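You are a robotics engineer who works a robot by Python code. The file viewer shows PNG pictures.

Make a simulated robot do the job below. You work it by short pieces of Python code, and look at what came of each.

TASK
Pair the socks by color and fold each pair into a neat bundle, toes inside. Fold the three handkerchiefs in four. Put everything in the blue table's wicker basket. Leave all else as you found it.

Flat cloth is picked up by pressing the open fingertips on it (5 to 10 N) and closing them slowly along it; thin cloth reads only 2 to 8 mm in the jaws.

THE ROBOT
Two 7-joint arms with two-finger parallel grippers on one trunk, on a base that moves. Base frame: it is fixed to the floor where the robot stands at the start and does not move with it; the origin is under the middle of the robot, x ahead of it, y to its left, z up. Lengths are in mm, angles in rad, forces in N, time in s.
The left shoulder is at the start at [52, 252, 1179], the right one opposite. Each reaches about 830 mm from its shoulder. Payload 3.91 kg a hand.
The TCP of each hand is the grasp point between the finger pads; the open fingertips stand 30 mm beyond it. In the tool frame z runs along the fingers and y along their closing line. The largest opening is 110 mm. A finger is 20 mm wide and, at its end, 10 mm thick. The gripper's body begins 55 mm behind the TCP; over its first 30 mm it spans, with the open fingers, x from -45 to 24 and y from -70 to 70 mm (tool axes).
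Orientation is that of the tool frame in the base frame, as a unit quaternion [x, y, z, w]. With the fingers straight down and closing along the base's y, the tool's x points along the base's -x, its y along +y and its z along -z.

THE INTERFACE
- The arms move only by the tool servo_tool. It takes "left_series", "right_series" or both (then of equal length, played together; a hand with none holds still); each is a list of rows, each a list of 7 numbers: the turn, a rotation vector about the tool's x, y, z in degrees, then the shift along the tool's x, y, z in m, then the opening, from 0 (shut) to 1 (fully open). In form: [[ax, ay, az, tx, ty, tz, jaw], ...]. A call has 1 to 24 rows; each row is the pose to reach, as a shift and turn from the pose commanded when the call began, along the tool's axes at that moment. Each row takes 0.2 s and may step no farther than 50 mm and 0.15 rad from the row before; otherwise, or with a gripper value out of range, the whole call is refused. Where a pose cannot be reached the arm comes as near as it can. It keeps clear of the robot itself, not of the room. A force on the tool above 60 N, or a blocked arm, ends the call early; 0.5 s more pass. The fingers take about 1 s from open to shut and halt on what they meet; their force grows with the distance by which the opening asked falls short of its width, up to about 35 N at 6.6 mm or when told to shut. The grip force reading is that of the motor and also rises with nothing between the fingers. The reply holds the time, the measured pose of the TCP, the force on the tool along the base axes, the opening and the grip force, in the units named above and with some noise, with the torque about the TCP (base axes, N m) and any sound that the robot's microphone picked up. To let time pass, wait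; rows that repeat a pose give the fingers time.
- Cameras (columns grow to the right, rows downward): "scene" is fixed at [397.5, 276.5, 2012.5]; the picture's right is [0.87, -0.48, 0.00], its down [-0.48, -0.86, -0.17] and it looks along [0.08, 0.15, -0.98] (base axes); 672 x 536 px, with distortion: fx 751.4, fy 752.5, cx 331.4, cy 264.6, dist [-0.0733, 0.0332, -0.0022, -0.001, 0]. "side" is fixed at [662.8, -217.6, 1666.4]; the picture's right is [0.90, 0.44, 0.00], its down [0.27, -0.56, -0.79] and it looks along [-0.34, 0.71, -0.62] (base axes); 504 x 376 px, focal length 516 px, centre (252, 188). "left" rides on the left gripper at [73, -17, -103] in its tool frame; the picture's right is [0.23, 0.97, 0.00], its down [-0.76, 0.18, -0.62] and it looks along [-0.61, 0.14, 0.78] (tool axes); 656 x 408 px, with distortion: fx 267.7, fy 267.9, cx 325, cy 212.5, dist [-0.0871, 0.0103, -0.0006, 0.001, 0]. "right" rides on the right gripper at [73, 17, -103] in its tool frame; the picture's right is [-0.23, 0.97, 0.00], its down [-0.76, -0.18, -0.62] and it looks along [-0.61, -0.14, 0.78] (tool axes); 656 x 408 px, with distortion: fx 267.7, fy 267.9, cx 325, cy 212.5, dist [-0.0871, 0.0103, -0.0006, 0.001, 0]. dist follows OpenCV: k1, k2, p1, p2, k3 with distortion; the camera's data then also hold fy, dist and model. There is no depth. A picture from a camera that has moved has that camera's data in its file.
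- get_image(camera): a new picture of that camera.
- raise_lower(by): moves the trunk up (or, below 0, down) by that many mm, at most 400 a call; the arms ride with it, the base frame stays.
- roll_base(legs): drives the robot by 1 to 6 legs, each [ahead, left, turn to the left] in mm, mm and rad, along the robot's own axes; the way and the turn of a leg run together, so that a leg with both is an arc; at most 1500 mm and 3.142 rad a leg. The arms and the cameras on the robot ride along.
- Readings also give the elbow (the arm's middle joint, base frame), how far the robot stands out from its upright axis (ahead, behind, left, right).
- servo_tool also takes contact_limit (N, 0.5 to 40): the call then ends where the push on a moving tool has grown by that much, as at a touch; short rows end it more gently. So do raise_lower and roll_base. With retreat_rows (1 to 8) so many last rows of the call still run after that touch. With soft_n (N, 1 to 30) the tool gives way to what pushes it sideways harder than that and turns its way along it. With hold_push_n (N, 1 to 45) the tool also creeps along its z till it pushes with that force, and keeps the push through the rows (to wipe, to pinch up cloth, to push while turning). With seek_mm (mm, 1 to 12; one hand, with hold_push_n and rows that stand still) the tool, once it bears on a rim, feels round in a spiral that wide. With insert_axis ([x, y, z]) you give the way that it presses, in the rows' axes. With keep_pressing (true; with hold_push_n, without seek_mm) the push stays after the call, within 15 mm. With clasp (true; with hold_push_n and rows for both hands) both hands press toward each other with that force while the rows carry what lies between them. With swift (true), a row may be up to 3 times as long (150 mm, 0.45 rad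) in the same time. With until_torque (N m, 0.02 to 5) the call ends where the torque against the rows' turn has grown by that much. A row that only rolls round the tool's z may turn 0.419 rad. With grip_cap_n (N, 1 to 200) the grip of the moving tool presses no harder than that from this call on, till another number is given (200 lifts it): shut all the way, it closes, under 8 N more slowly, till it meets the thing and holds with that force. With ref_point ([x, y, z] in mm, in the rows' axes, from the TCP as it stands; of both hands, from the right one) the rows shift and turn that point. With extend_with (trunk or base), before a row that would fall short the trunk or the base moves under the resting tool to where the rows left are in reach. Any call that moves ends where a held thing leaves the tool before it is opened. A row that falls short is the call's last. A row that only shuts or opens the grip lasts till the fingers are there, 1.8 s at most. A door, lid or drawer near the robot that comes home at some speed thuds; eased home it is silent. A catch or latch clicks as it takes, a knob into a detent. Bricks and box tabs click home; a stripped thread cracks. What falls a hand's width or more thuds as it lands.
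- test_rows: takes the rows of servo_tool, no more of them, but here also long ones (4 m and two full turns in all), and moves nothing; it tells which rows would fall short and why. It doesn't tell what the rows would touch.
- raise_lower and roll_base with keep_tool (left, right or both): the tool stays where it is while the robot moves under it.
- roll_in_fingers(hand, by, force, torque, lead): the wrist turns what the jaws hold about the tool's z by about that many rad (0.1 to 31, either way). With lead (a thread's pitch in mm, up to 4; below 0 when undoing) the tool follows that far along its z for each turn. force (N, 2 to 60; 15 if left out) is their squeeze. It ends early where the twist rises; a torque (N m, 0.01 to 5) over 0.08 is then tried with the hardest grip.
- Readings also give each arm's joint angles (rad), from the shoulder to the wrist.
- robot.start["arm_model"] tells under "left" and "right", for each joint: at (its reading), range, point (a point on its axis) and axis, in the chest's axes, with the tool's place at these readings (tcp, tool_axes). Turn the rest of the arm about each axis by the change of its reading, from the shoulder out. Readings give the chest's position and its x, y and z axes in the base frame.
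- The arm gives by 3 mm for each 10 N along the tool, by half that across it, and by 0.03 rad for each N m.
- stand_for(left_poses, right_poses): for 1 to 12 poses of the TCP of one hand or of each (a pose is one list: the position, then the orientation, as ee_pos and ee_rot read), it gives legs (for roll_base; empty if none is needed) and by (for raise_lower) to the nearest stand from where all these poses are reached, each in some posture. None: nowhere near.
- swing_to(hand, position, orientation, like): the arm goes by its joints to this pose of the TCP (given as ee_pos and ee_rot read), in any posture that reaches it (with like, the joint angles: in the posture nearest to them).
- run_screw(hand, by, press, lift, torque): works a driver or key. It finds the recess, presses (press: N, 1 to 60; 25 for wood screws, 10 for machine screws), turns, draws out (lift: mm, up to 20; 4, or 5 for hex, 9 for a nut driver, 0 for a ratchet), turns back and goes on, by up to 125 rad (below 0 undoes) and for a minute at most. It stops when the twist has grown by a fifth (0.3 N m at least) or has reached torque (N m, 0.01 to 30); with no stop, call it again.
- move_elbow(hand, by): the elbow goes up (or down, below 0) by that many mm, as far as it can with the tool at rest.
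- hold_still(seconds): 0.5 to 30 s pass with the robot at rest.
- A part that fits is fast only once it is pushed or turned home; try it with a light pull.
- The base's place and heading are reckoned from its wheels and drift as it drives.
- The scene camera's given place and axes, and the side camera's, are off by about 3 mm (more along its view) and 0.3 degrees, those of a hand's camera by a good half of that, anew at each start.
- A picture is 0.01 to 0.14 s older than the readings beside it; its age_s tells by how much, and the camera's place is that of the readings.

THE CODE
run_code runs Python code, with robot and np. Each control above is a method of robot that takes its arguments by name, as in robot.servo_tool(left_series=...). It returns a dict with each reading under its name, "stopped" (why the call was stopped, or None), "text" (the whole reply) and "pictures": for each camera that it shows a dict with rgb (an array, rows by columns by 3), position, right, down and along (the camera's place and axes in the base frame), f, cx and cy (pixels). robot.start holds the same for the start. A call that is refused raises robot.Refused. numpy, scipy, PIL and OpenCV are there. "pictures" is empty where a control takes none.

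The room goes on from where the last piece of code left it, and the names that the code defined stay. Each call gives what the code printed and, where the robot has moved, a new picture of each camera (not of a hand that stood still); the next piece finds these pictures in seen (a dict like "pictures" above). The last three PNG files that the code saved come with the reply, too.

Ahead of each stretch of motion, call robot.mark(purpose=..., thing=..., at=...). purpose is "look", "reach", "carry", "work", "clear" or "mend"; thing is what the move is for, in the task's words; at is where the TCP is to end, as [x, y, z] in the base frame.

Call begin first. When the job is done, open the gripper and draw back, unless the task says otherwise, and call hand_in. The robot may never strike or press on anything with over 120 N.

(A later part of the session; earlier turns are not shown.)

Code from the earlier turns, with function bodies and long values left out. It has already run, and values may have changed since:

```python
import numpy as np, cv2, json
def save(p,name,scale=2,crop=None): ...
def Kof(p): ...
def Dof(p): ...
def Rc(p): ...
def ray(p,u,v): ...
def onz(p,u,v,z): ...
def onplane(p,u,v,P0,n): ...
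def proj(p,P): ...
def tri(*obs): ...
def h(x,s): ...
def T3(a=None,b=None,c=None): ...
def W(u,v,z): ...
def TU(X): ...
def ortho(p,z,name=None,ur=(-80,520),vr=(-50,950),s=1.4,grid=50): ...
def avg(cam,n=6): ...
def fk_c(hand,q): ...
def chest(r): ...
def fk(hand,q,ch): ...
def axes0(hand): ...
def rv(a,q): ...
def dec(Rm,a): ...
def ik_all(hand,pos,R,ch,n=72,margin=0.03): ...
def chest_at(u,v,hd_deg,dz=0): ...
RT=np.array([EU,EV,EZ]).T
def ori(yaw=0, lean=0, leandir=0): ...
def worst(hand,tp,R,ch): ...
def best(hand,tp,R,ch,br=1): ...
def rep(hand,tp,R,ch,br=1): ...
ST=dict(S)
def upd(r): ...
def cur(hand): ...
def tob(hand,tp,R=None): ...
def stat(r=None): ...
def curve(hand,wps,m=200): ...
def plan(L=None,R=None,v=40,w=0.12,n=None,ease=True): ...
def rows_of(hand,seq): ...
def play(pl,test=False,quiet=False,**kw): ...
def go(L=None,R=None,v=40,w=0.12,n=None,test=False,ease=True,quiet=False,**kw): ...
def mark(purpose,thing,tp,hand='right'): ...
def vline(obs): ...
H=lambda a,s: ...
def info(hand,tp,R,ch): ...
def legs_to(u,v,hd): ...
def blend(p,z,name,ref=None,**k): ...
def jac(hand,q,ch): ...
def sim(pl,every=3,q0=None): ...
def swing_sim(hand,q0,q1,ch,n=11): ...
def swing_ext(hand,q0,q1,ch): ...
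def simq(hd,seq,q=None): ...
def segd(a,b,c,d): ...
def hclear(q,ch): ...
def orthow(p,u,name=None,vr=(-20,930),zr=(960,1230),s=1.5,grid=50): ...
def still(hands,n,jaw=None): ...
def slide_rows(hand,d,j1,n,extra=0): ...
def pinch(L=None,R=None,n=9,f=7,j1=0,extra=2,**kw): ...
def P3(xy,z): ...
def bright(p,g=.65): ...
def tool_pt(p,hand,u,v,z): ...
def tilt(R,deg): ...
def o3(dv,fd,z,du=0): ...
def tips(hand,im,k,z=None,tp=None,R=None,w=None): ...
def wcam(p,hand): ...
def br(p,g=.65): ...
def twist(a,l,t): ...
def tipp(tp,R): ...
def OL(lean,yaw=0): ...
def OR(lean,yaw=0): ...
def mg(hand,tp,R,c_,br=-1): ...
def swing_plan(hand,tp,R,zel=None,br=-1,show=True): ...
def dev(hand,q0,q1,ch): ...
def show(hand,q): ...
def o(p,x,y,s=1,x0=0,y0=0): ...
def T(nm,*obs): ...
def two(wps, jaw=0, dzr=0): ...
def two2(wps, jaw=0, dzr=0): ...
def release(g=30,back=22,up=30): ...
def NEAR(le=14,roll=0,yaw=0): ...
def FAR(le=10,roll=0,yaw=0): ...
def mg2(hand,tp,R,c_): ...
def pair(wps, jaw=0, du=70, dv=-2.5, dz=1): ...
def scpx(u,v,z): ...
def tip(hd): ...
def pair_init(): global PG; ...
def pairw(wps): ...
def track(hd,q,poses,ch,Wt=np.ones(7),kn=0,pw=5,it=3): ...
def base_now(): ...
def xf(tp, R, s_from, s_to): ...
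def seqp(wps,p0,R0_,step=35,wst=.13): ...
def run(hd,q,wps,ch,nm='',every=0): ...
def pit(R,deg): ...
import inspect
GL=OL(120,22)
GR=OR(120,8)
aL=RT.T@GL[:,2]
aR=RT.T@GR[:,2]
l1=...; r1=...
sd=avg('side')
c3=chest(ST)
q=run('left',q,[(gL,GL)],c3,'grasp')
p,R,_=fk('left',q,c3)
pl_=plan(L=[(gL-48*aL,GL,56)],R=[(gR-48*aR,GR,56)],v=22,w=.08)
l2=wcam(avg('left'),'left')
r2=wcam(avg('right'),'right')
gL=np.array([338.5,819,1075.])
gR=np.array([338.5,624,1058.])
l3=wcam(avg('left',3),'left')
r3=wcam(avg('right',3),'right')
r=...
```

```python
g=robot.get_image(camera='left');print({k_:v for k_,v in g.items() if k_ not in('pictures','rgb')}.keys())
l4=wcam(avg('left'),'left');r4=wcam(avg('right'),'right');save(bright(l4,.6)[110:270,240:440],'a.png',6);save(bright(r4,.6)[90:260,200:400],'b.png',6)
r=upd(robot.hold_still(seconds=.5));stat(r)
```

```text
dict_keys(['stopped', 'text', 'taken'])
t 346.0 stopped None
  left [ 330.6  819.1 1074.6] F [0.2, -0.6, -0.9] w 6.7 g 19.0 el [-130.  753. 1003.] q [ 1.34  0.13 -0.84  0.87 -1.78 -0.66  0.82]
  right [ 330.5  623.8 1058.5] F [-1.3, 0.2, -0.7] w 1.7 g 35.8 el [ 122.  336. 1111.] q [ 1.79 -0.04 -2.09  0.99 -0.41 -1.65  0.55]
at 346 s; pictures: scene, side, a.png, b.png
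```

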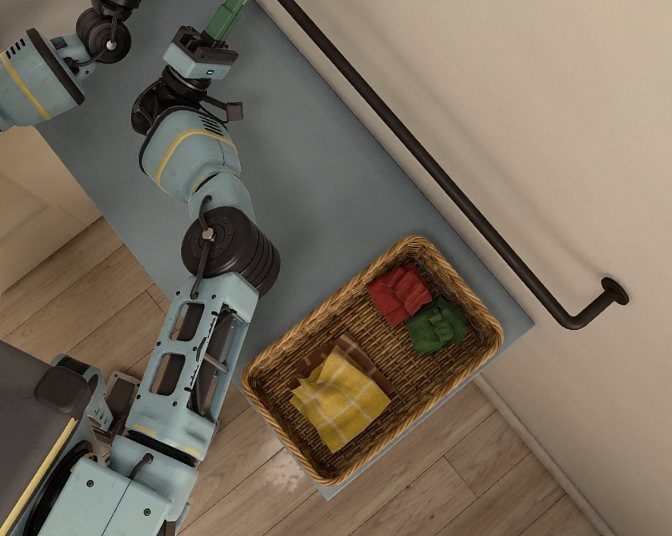

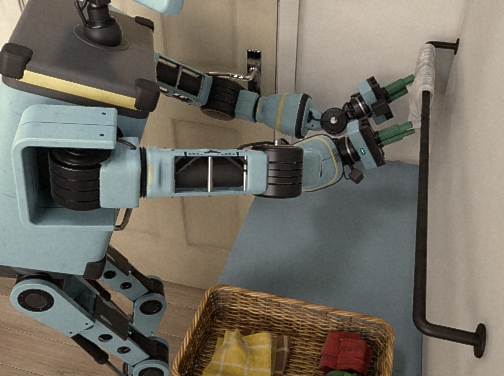

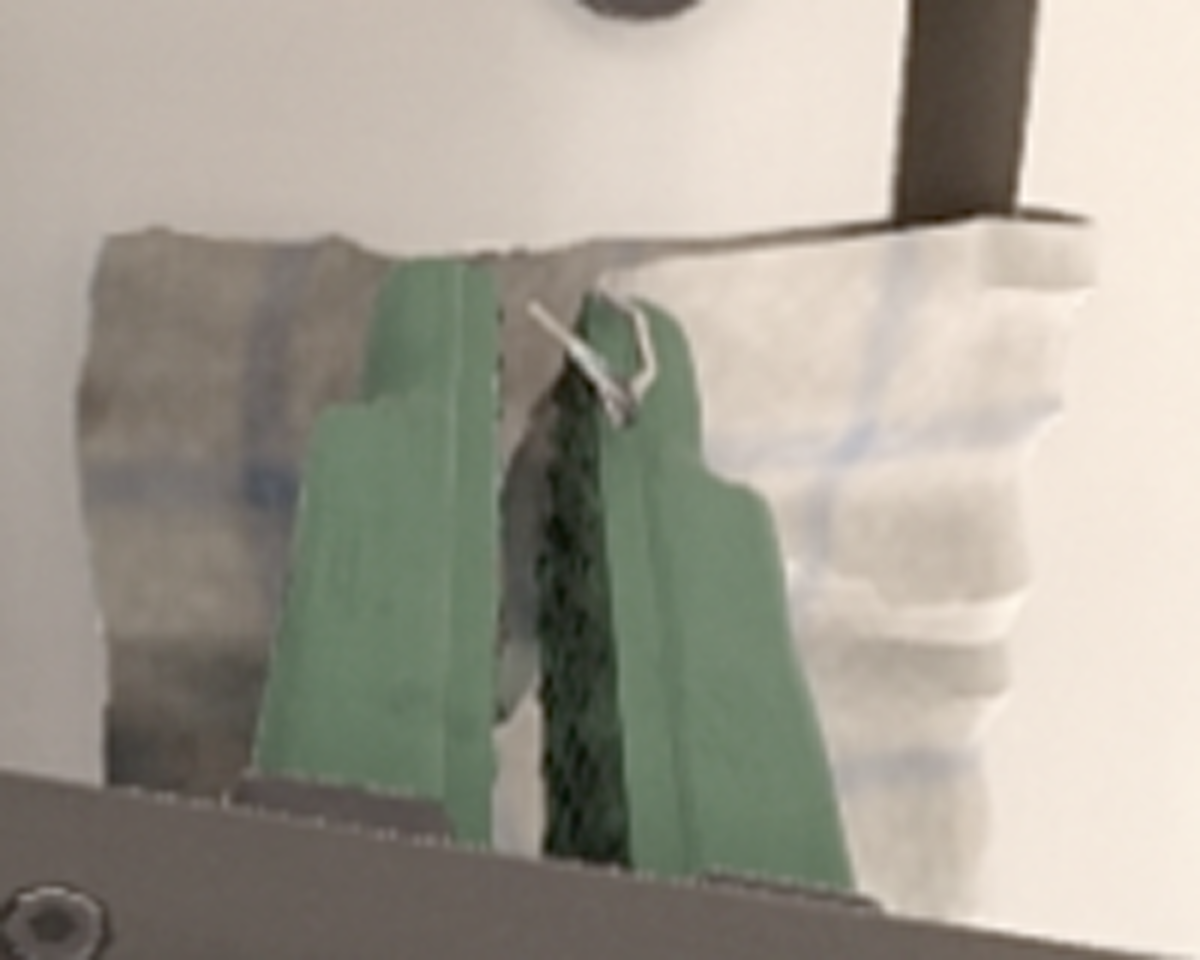

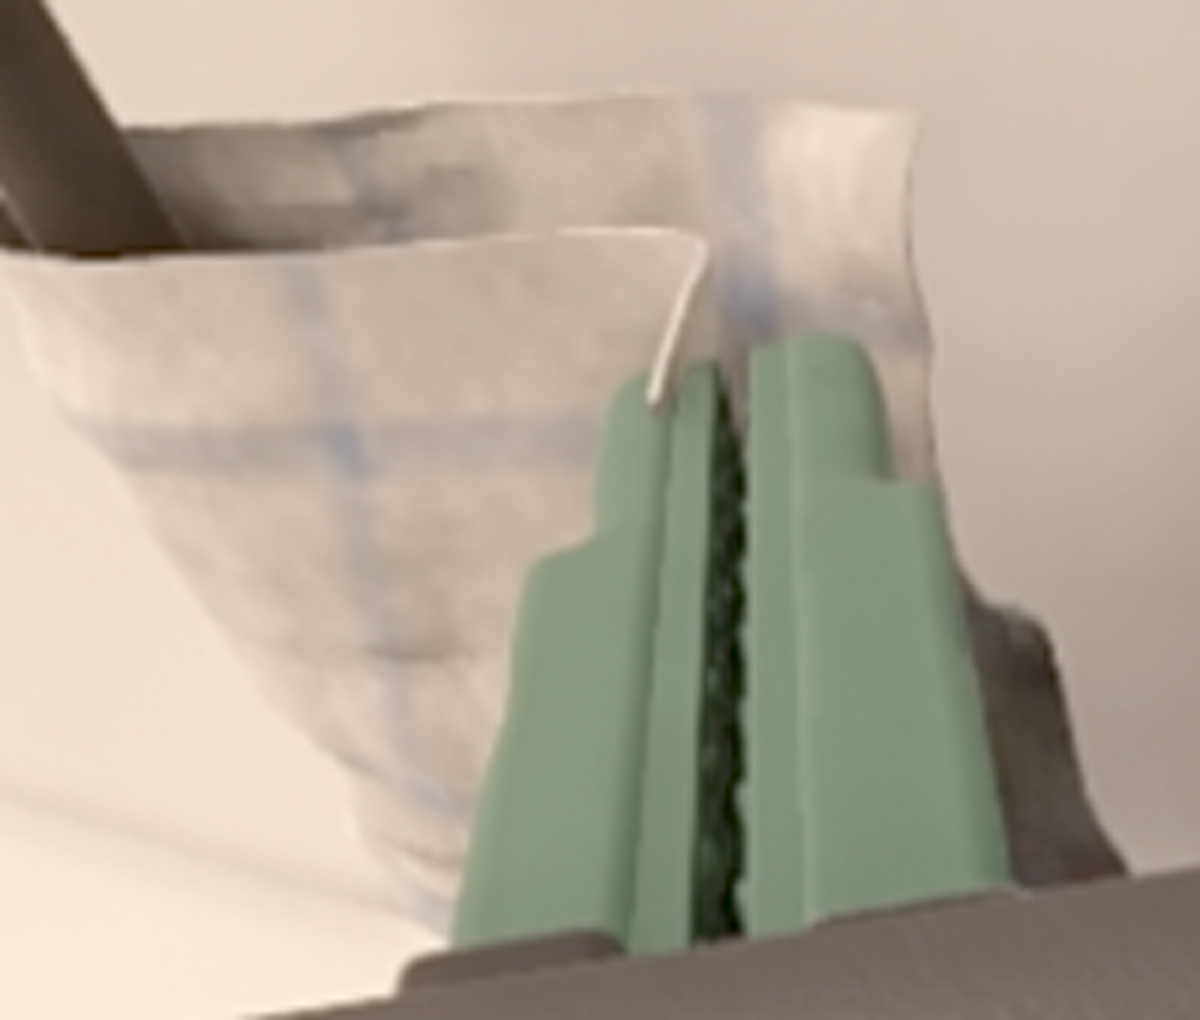

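```python
import linecache
ks=[k_ for k_ in linecache.cache if 'grip_cap' in ''.join(linecache.cache[k_][2]) and k_.startswith('<')] if True else []
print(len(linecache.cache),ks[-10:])
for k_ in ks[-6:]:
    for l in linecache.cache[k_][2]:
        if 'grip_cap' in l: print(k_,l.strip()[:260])
print(r['text'])
```

```text
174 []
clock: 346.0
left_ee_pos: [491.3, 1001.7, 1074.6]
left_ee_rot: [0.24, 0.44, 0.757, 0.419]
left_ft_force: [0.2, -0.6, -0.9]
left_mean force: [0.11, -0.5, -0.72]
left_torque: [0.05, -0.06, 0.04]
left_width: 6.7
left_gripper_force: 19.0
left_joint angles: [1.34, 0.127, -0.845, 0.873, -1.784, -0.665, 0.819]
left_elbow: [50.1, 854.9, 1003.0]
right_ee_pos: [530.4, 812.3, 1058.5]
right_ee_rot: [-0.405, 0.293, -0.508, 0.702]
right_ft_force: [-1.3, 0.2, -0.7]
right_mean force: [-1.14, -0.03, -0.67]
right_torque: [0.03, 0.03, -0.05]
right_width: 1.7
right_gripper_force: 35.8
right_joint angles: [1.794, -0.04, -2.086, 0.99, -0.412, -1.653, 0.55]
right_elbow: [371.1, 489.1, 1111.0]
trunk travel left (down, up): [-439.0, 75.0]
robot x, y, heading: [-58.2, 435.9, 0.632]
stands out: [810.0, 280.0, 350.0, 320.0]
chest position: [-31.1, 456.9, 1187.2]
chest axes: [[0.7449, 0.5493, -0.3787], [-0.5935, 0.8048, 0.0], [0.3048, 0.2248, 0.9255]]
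at 346 s; pictures: none, as the robot has not moved
```

```python
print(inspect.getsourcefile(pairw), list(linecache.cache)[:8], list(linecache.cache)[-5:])
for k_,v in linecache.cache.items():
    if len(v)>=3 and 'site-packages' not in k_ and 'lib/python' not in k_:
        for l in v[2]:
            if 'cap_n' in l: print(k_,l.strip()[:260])
```

```text
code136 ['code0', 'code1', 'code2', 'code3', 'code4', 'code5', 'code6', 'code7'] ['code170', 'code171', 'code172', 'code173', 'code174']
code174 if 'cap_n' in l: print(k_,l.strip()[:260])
at 346 s; pictures: none, as the robot has not moved
```

```python
r=upd(robot.servo_tool(**still(['left'],1,jaw=0)));stat(r)
l4=wcam(avg('left'),'left');save(bright(l4,.6)[110:270,240:440],'a.png',6)
```

```text
t 346.3 stopped None
  left [ 330.7  819.  1074.7] F [0.1, -0.5, -0.7] w 6.7 g 18.7 el [-130.  753. 1003.] q [ 1.34  0.13 -0.84  0.87 -1.78 -0.66  0.82]
  right [ 330.4  623.8 1058.4] F [-1.2, 0.0, -0.8] w 1.7 g 35.1 el [ 122.  336. 1111.] q [ 1.79 -0.04 -2.09  0.99 -0.41 -1.65  0.55]
  # left joints allow a turn about the tool's z of: [4.189, -2.094]
at 346 s; pictures: scene, side, a.png
```

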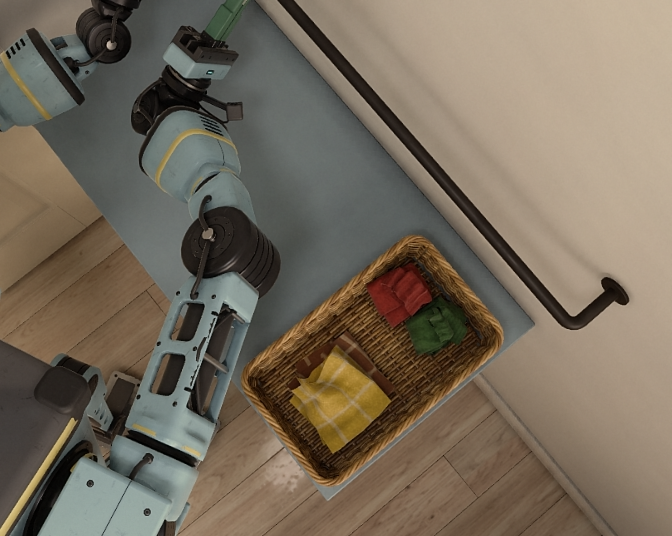

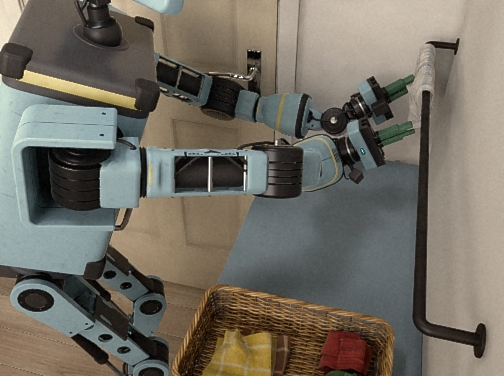

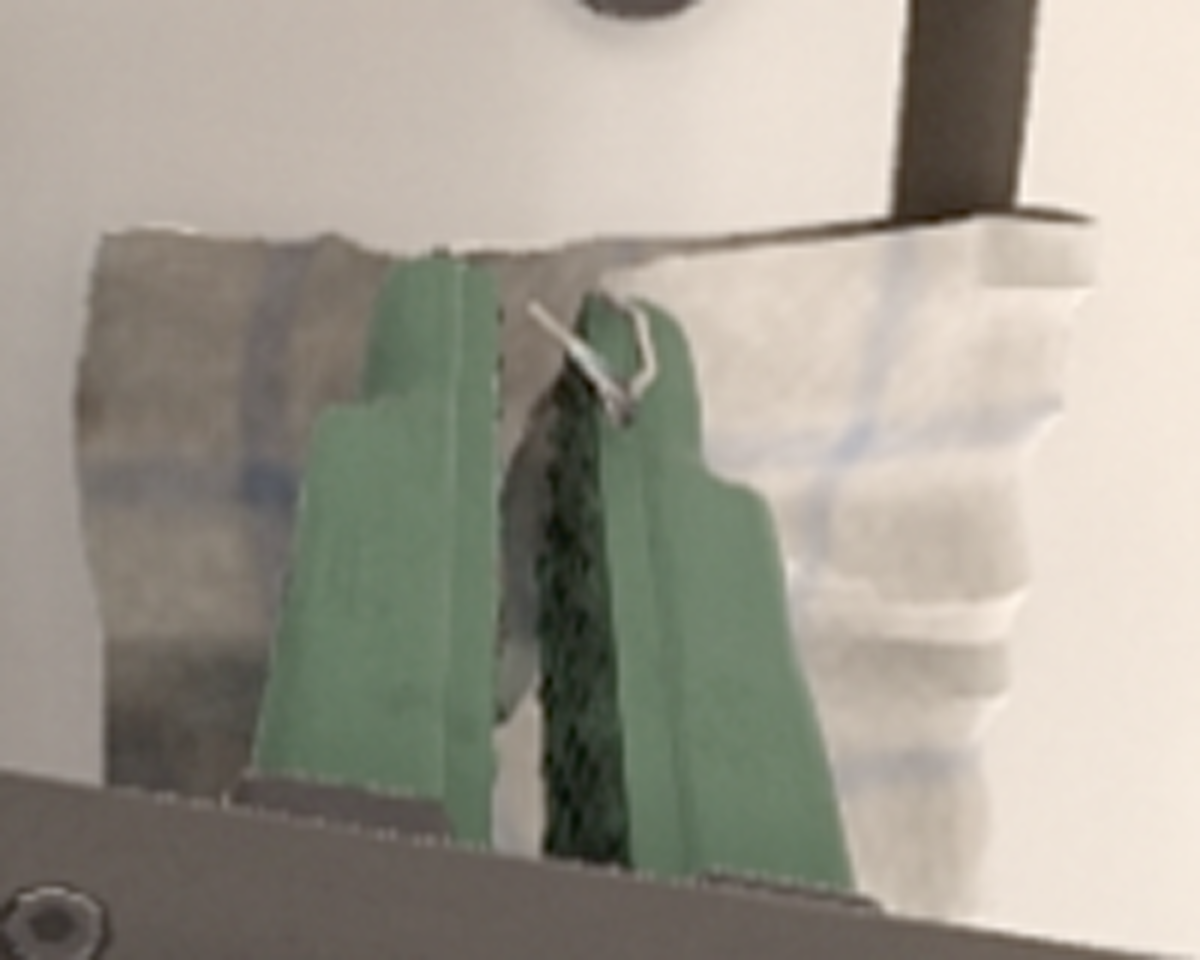

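```python
c3=chest(ST);print(tip('left'),tip('right'))
tL=(300,816,1112);tR=(322,616,1112)
run('left',ST['left_joint angles'],[(tipp(tL,GL),GL)],c3);run('right',ST['right_joint angles'],[(tipp(tR,GR),GR)],c3)
pl_=plan(L=[(tipp(tL,GL),GL,0)],R=[(tipp(tR,GR),GR,0)],v=16)
mark('carry','white handkerchief',pl_['right'][-1][0],'right')
r=play(pl_);print('hc',hclear(np.array(ST['left_joint angles']),chest(ST)))
l4=wcam(avg('left'),'left');r4=wcam(avg('right'),'right');save(bright(l4,.6)[70:280,220:480],'a.png',4);save(bright(r4,.6)[50:260,160:420],'b.png',4)
```

```text
[ 354.74677359  828.8328096  1089.62513578] [ 356.13509835  627.41798703 1073.41867614]
 left err 0 q [ 1.15  0.22 -0.69  1.3  -1.6  -0.56  0.45] el [-181.  767.  957.] vmax 767.0 zmin 957.0 hc 103 J6min -0.61 J4 1.11 1.3
 right err 0 q [ 1.9   0.04 -2.06  1.29 -0.39 -1.8   0.44] el [ 140.  316. 1145.] vmax 325.0 zmin 1128.0 hc  J6min -1.8 J4 1.15 1.29
t 347.8 stopped None
  left [ 275.3  806.7 1097.3] F [0.4, -0.3, -0.9] w 6.7 g 18.6 el [-182.  768.  958.] q [ 1.15  0.23 -0.7   1.31 -1.59 -0.56  0.45]
  right [ 295.8  612.  1097.5] F [-1.0, 0.0, -0.4] w 1.7 g 35.2 el [ 140.  316. 1142.] q [ 1.89  0.04 -2.05  1.27 -0.4  -1.78  0.44]
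  # left joints allow a turn about the tool's z of: [3.491, -2.443]
  # right joints allow a turn about the tool's z of: [2.967, -3.84]
hc 106.86258243059498
at 348 s; pictures: scene, right, left, side, a.png, b.png
```

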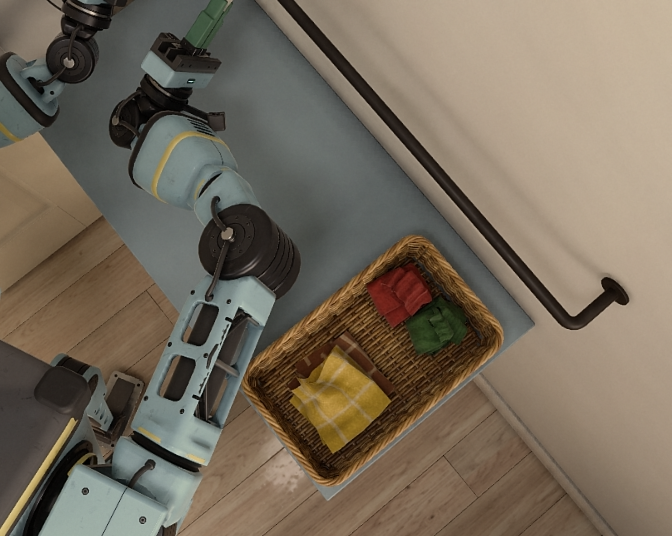

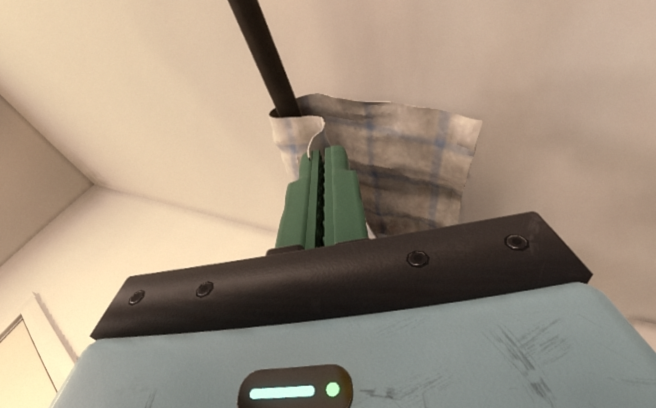

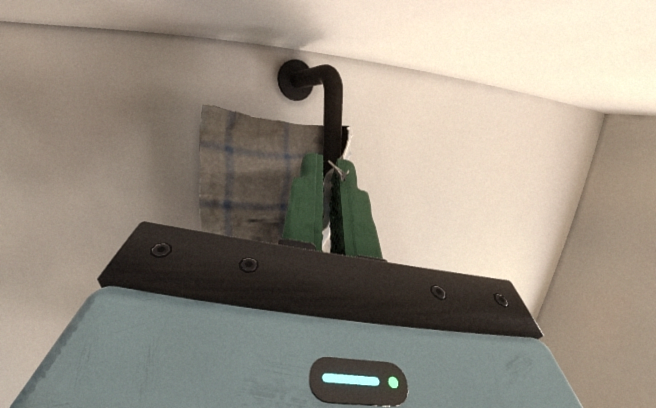

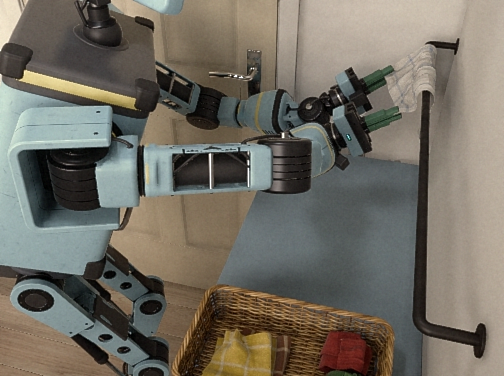

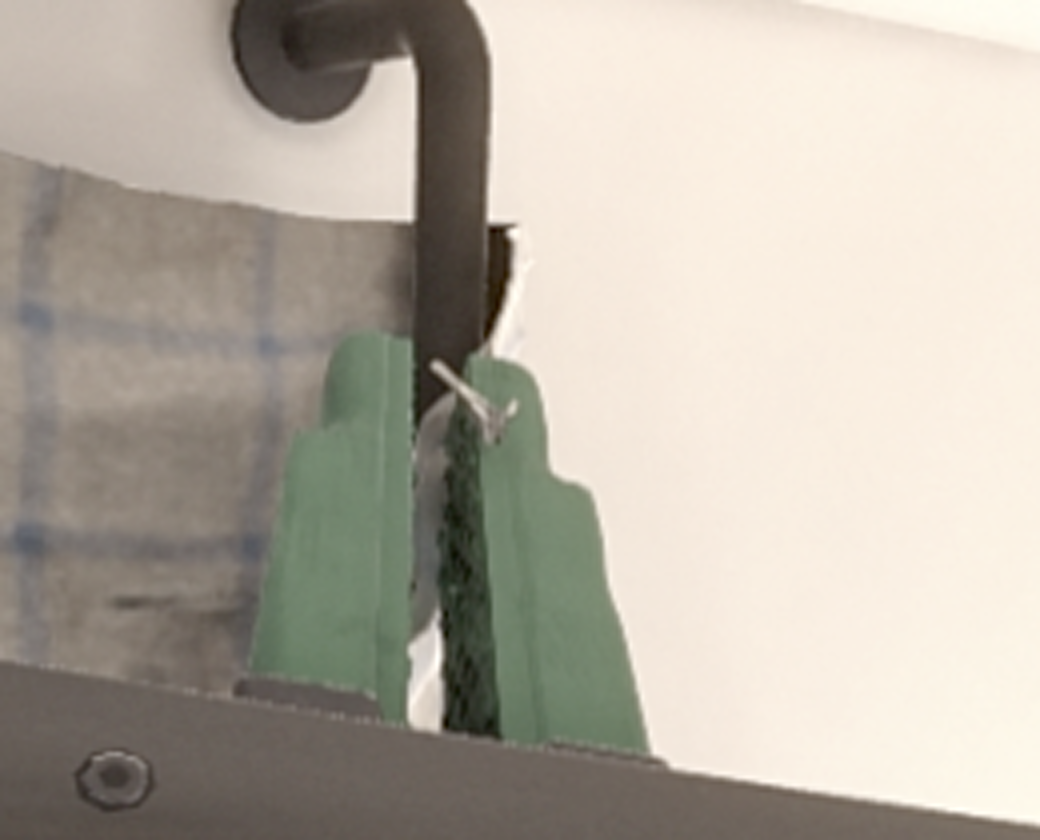

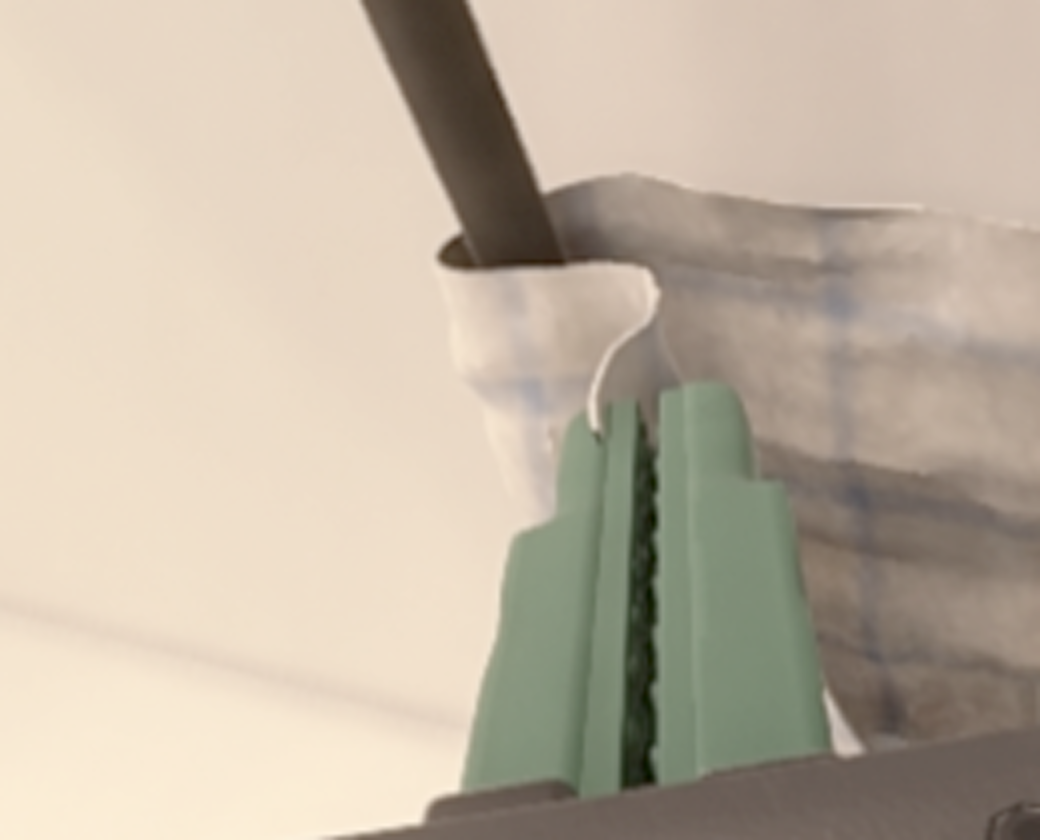

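```python
def SL(le,sk=12): return pit(OL(120,sk),120-le)
def SR(le,sk=3): return pit(OR(120,sk),120-le)
def two3(wps,jaw=0,dzr=0):
    # wps: (u_tip, vc, z_tip, half spread, lean, skewL, skewR)
    return dict(L=[(tipp((u,vc+s,z),SL(le,a)),SL(le,a),jaw) for u,vc,z,s,le,a,b in wps],R=[(tipp((u,vc-s,z+dzr),SR(le,b)),SR(le,b),jaw) for u,vc,z,s,le,a,b in wps])
print((RT.T@SL(20))[:,2].round(2),(RT.T@OL(20))[:,2].round(2))
Bn=base_now()
wpA=[(240,418,1135,101,95,14,3),(130,408,1130,102,62,13,3),(30,403,1088,103,36,12,3),(-22,402,1045,103,22,12,3)]
wpB=[(-25,402,990,103,20,12,3),(-10,402,955,103,21,12,3),(50,402,930,103,26,12,3),(200,402,890,103,40,12,3)]
wpC=[(155,398,893,103,39,12,3),(102,394,862,103,39,12,3),(64,392,816,103,40,12,3)]
for S1 in[(-395,305,6.5),(-400,295,5),(-410,300,8)]:
    c1=chest_at(*S1);print(S1,'tips',xf(tip('left'),np.eye(3),Bn,S1)[0].round(),xf(tip('right'),np.eye(3),Bn,S1)[0].round())
    for hd,K in(('left','L'),('right','R')):
        q=ST[hd+'_joint angles']
        for nm,wp in(('A',wpA),('B',wpB),('C',wpC)):
            q=run(hd,q,[(p,R) for p,R,j in two3(wp,dzr=4)[K]],c1,nm)
```

```text
[ 0.35  0.18 -0.92] [ 0.34  0.   -0.94]
(-395, 305, 6.5) tips [ 332.  532. 1112.] [ 286.  335. 1113.]
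A left err 122 q [ 0.95 -0.4  -0.27  2.4  -1.32 -2.01 -2.53] el [-171.  446.  938.] vmax 632.0 zmin 922.0 hc 241 J6min -2.01 J4 1.51 2.44
B left err 90 q [ 0.79 -0.36 -0.11  1.74 -0.49 -1.45 -1.71] el [-211.  458.  905.] vmax 458.0 zmin 891.0 hc 271 J6min -2.01 J4 1.74 2.41
C left err 0 q [ 0.29 -0.31 -0.26  2.1  -0.52 -1.34 -1.68] el [-362.  453.  863.] vmax 454.0 zmin 863.0 hc 328 J6min -1.53 J4 1.83 2.1
A right err 0 q [ 1.9   0.33 -1.26  2.29  1.34 -1.96  0.41] el [  16.   17. 1170.] vmax 83.0 zmin 1160.0 hc  J6min -1.97 J4 1.47 2.29
B right err 0 q [ 1.71  0.42 -1.62  1.77  0.62 -1.39  0.02] el [ 1.0e+00 -1.2e+01  1.1e+03] vmax 13.0 zmin 1100.0 hc  J6min -1.92 J4 1.77 2.31
C right err 0 q [ 1.53  0.43 -1.78  2.09  0.35 -1.6   0.32] el [ -21.  -19. 1043.] vmax -17.0 zmin 1043.0 hc  J6min -1.6 J4 1.85 2.09
(-400, 295, 5) tips [ 333.  503. 1112.] [ 282.  308. 1113.]
A left err 145 q [ 0.97 -0.4  -0.23  2.43 -1.31 -2.01 -2.54] el [-167.  431.  942.] vmax 632.0 zmin 922.0 hc 240 J6min -2.01 J4 1.52 2.51
B left err 91 q [ 0.8  -0.36 -0.05  1.76 -0.48 -1.45 -1.75] el [-210.  447.  905.] vmax 447.0 zmin 892.0 hc 278 J6min -2.01 J4 1.76 2.43
C left err 0 q [ 0.29 -0.33 -0.19  2.11 -0.5  -1.33 -1.73] el [-362.  438.  865.] vmax 442.0 zmin 865.0 hc 328 J6min -1.53 J4 1.84 2.11
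A right err 0 q [ 1.9   0.28 -1.26  2.23  1.31 -1.95  0.37] el [   6.   14. 1167.] vmax 68.0 zmin 1159.0 hc  J6min -1.96 J4 1.45 2.23
B right err 0 q [ 1.71  0.35 -1.61  1.7   0.62 -1.37 -0.01] el [  -8.  -10. 1098.] vmax 10.0 zmin 1098.0 hc  J6min -1.92 J4 1.7 2.25
C right err 0 q [ 1.54  0.38 -1.77  2.03  0.37 -1.58  0.3 ] el [ -30.  -21. 1042.] vmax -16.0 zmin 1042.0 hc  J6min -1.58 J4 1.78 2.03
(-410, 300, 8) tips [ 311.  546. 1112.] [ 270.  348. 1113.]
A left err 150 q [ 1.06 -0.4  -0.36  2.44 -0.99 -2.01 -2.25] el [-167.  448.  959.] vmax 629.0 zmin 927.0 hc 241 J6min -2.01 J4 1.49 2.44
B left err 87 q [ 0.84 -0.36 -0.11  1.65 -0.47 -1.42 -1.7 ] el [-215.  460.  914.] vmax 460.0 zmin 895.0 hc 284 J6min -2.01 J4 1.65 2.44
C left err 0 q [ 0.35 -0.32 -0.25  2.04 -0.51 -1.34 -1.69] el [-362.  450.  864.] vmax 455.0 zmin 864.0 hc 328 J6min -1.51 J4 1.74 2.04
A right err 0 q [ 1.93  0.37 -1.28  2.26  1.34 -1.92  0.39] el [   7.   11. 1178.] vmax 88.0 zmin 1160.0 hc  J6min -1.93 J4 1.46 2.26
B right err 0 q [ 1.73  0.43 -1.63  1.73  0.63 -1.36  0.01] el [  -5.  -10. 1105.] vmax 8.0 zmin 1105.0 hc  J6min -1.89 J4 1.73 2.28
C right err 0 q [ 1.55  0.45 -1.78  2.06  0.37 -1.57  0.32] el [ -26.  -19. 1049.] vmax -16.0 zmin 1049.0 hc  J6min -1.57 J4 1.81 2.06
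at 348 s; pictures: none, as the robot has not moved
```

```python
S1=(-395,305,6.5);c1=chest_at(*S1)
def null_to(hd,q,ch,zel):
    q=np.array(q,float);p0,R0_,_=fk(hd,q,ch)
    for i in range(200):
        z=fk(hd,q,ch)[2][3][2]
        if abs(z-zel)<3: break
        _,_,J=jac(hd,q,ch);n=np.linalg.svd(J)[2][-1]
        if (fk(hd,q+.01*n,ch)[2][3][2]-z)*(zel-z)<0:n=-n
        q=track(hd,q+.02*n,[(p0,R0_)],ch)[0][-1]
    return q
for zel in(1000,1040,1080,1120):
    q=null_to('left',ST['left_joint angles'],c1,zel);print(zel,q.round(2),TU(fk('left',q,c1)[2][3]).round())
    for nm,wp in(('A',wpA),('B',wpB),('C',wpC)):
        q=run('left',q,[(p,R) for p,R,j in two3(wp,dzr=4)['L']],c1,nm)
```

```text
1000 [ 1.31  0.36 -1.03  1.31 -1.35 -0.78  0.49] [-120.  685.  998.]
A left err 65 q [ 1.81  0.6  -1.17  2.39  1.31 -2.01 -0.13] el [-104.  758. 1148.] vmax 758.0 zmin 982.0 hc 150 J6min -2.01 J4 1.51 2.39
B left err 0 q [ 1.61  0.51 -1.5   1.74  0.53 -1.42 -0.42] el [-101.  728. 1077.] vmax 768.0 zmin 1077.0 hc 117 J6min -2.0 J4 1.74 2.4
C left err 0 q [ 1.42  0.6  -1.65  2.1   0.27 -1.58 -0.15] el [-144.  753. 1027.] vmax 753.0 zmin 1027.0 hc 102 J6min -1.58 J4 1.83 2.1
1040 [ 1.47  0.43 -1.32  1.31 -1.17 -0.95  0.56] [-104.  704. 1039.]
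A left err 29 q [ 1.84  0.61 -1.2   2.39  1.32 -2.01 -0.12] el [-105.  761. 1156.] vmax 761.0 zmin 1036.0 hc 118 J6min -2.01 J4 1.51 2.39
B left err 0 q [ 1.63  0.51 -1.52  1.74  0.54 -1.41 -0.41] el [-100.  728. 1081.] vmax 769.0 zmin 1081.0 hc 120 J6min -1.99 J4 1.74 2.4
C left err 0 q [ 1.44  0.6  -1.67  2.1   0.28 -1.58 -0.13] el [-142.  753. 1031.] vmax 753.0 zmin 1031.0 hc 103 J6min -1.58 J4 1.83 2.1
1080 [ 1.63  0.44 -1.59  1.31 -1.03 -1.09  0.64] [ -90.  710. 1078.]
A left err 10 q [ 1.86  0.62 -1.21  2.39  1.32 -2.01 -0.12] el [-106.  762. 1160.] vmax 764.0 zmin 1083.0 hc 131 J6min -2.01 J4 1.51 2.39
B left err 0 q [ 1.64  0.51 -1.53  1.74  0.55 -1.41 -0.4 ] el [ -99.  729. 1083.] vmax 769.0 zmin 1083.0 hc 121 J6min -1.99 J4 1.74 2.4
C left err 0 q [ 1.45  0.6  -1.68  2.1   0.28 -1.58 -0.13] el [-140.  753. 1033.] vmax 753.0 zmin 1033.0 hc 103 J6min -1.58 J4 1.83 2.1
1120 [ 1.79  0.42 -1.85  1.31 -0.87 -1.22  0.74] [ -77.  706. 1117.]
A left err 0 q [ 2.01  0.65 -1.36  2.39  1.37 -1.9  -0.09] el [-112.  770. 1198.] vmax 772.0 zmin 1129.0 hc 166 J6min -1.9 J4 1.51 2.39
B left err 0 q [ 1.74  0.5  -1.66  1.74  0.61 -1.35 -0.32] el [ -92.  729. 1109.] vmax 773.0 zmin 1109.0 hc 143 J6min -1.88 J4 1.74 2.4
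C left err 0 q [ 1.56  0.58 -1.81  2.1   0.33 -1.55 -0.03] el [-124.  750. 1059.] vmax 751.0 zmin 1059.0 hc 111 J6min -1.55 J4 1.83 2.1
at 348 s; pictures: none, as the robot has not moved
```

```python
S1=(-397,303,6.5)
mark('carry','white handkerchief',xf(cur('right')[0],np.eye(3),Bn,S1)[0],'right')
r=upd(robot.roll_base(legs=[twist(*legs_to(*S1))]));stat(r);print(base_now())
if not r['stopped']:
    r=upd(robot.move_elbow(hand='left',by=170));stat(r);print(tip('left'),tip('right'))
```

```text
t 349.8 stopped None
  left [ 307.5  532.  1097.8] F [-0.4, -0.5, -0.7] w 6.7 g 19.2 el [-137.  648.  958.] q [ 1.15  0.23 -0.7   1.3  -1.6  -0.56  0.45]
  right [ 263.1  340.2 1096.7] F [-1.1, -0.3, -0.5] w 1.7 g 34.7 el [  18.  115. 1141.] q [ 1.88  0.04 -2.05  1.27 -0.4  -1.78  0.44]
(np.float64(-390.0471419584805), np.float64(305.6012386264508), np.float64(6.931438074411614))
t 352.4 stopped None
  left [ 307.7  532.9 1097.5] F [-0.1, -0.5, -0.6] w 6.7 g 19.3 el [ -73.  705. 1128.] q [ 1.83  0.41 -1.92  1.31 -0.84 -1.24  0.77]
  right [ 263.3  340.5 1096.4] F [-1.1, 0.0, -0.3] w 1.7 g 35.1 el [  18.  115. 1141.] q [ 1.89  0.04 -2.05  1.27 -0.4  -1.78  0.44]
[ 333.63322899  534.14424044 1112.59622602] [ 288.78355522  335.35842362 1111.35751252]
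at 352 s; pictures: scene, right, left, side
```

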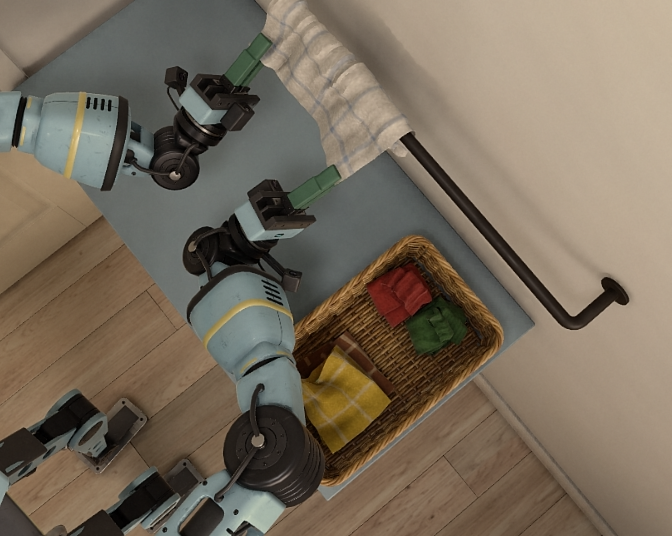

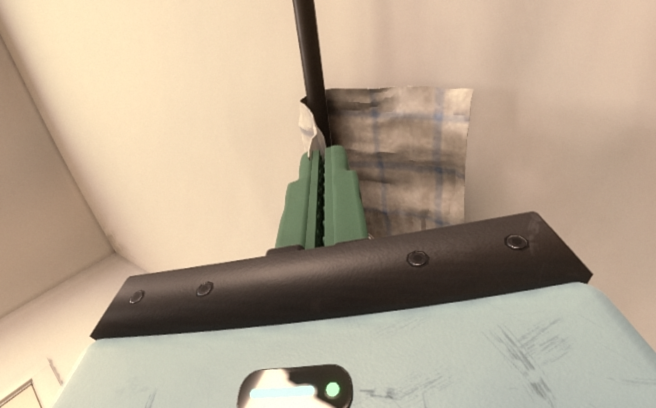

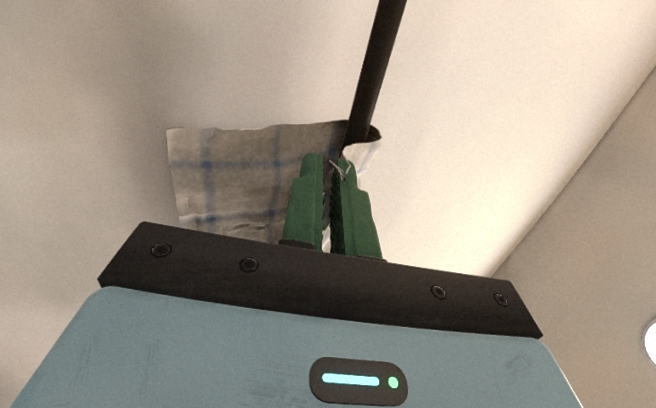

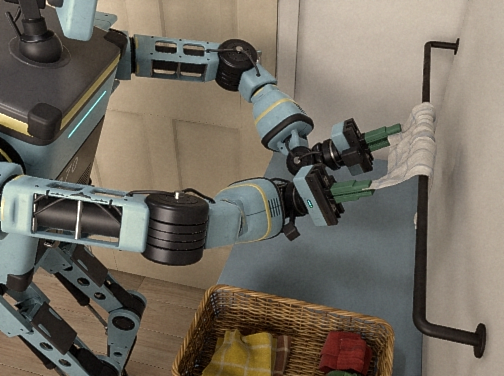

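```python
wpA=[(240,422,1135,101.5,95,12,0),(130,410,1130,102.5,62,13,3),(30,404,1088,103.5,36,12,3),(-22,402,1045,104,22,12,3)]
ch=chest(ST)
for hd,K in(('left','L'),('right','R')):
    q=ST[hd+'_joint angles']
    for nm,wp in(('A',wpA),('B',wpB),('C',wpC)): q=run(hd,q,[(p,R) for p,R,j in two3(wp,dzr=4)[K]],ch,nm)
pl_=plan(**two3(wpA,dzr=4),v=35);play(pl_,test=True)
mark('carry','white handkerchief',pl_['right'][-1][0],'right')
r=play(pl_);print('hc',hclear(np.array(ST['left_joint angles']),chest(ST)),tip('left'),tip('right'))
sd=avg('side',3);save(bright(sd)[100:376,60:400],'a.png',3)
```

```text
A left err 0 q [ 2.12  0.66 -1.47  2.4   1.41 -1.81 -0.07] el [-118.  774. 1226.] vmax 775.0 zmin 1142.0 hc 174 J6min -1.81 J4 1.52 2.4
B left err 0 q [ 1.82  0.49 -1.76  1.74  0.65 -1.31 -0.25] el [ -85.  727. 1130.] vmax 774.0 zmin 1130.0 hc 162 J6min -1.79 J4 1.74 2.41
C left err 0 q [ 1.65  0.56 -1.91  2.1   0.37 -1.52  0.05] el [-111.  746. 1079.] vmax 748.0 zmin 1079.0 hc 123 J6min -1.52 J4 1.83 2.1
A right err 1 q [ 1.87  0.32 -1.22  2.31  1.33 -2.    0.42] el [  21.   22. 1159.] vmax 88.0 zmin 1159.0 hc  J6min -2.01 J4 1.46 2.31
B right err 0 q [ 1.68  0.43 -1.59  1.78  0.6  -1.41  0.01] el [   4.  -13. 1093.] vmax 18.0 zmin 1093.0 hc  J6min -1.97 J4 1.78 2.32
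C right err 0 q [ 1.5   0.44 -1.76  2.1   0.33 -1.62  0.3 ] el [ -20.  -20. 1036.] vmax -18.0 zmin 1036.0 hc  J6min -1.62 J4 1.86 2.1
16 rows: every row is in reach
t 356.1 stopped None
  left [ -34.1  500.2 1072. ] F [0.2, -0.3, -0.4] w 6.5 g 18.7 el [-121.  773. 1246.] q [ 2.2   0.66 -1.56  2.4   1.44 -1.74 -0.06]
  right [ -33.2  296.4 1076.9] F [-0.9, 0.5, -0.4] w 1.7 g 34.3 el [  14.    3. 1241.] q [ 2.15  0.38 -1.47  2.29  1.45 -1.71  0.46]
  # left joints allow a turn about the tool's z of: [2.967, -2.967]
  # right joints allow a turn about the tool's z of: [2.618, -3.491]
hc 239.06246951627514 [ -22.70830813  505.78255374 1044.78758168] [ -22.02795038  297.74615031 1049.09063896]
at 358 s; pictures: scene, right, left, side, a.png
```

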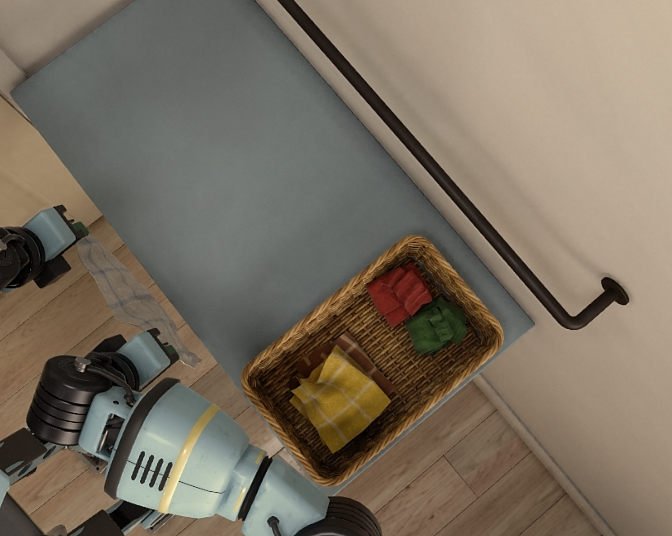

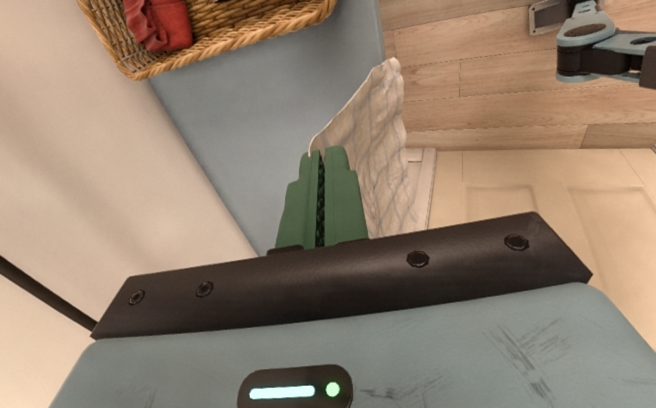

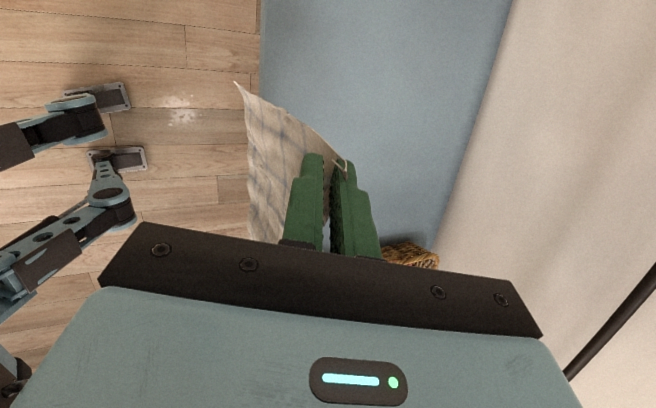

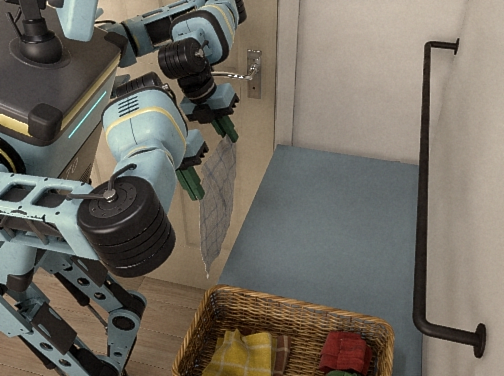

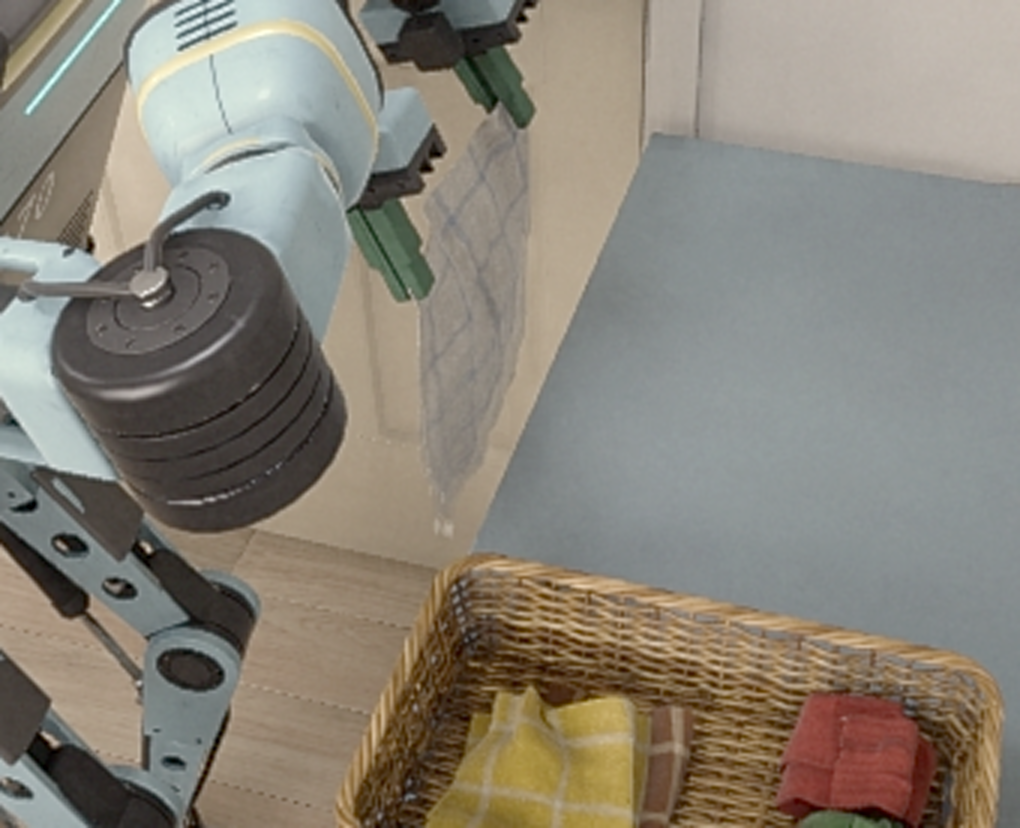

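```python
sc=avg('scene');sd=avg('side');l5=wcam(avg('left'),'left');r5=wcam(avg('right'),'right')
save(bright(sc)[200:400,40:240],'a.png',5);save(bright(l5,.8)[60:260,200:400],'b.png',5);save(bright(r5,.8)[40:240,280:480],'c.png',5)
```

```text
at 358 s; pictures: a.png, b.png, c.png
```

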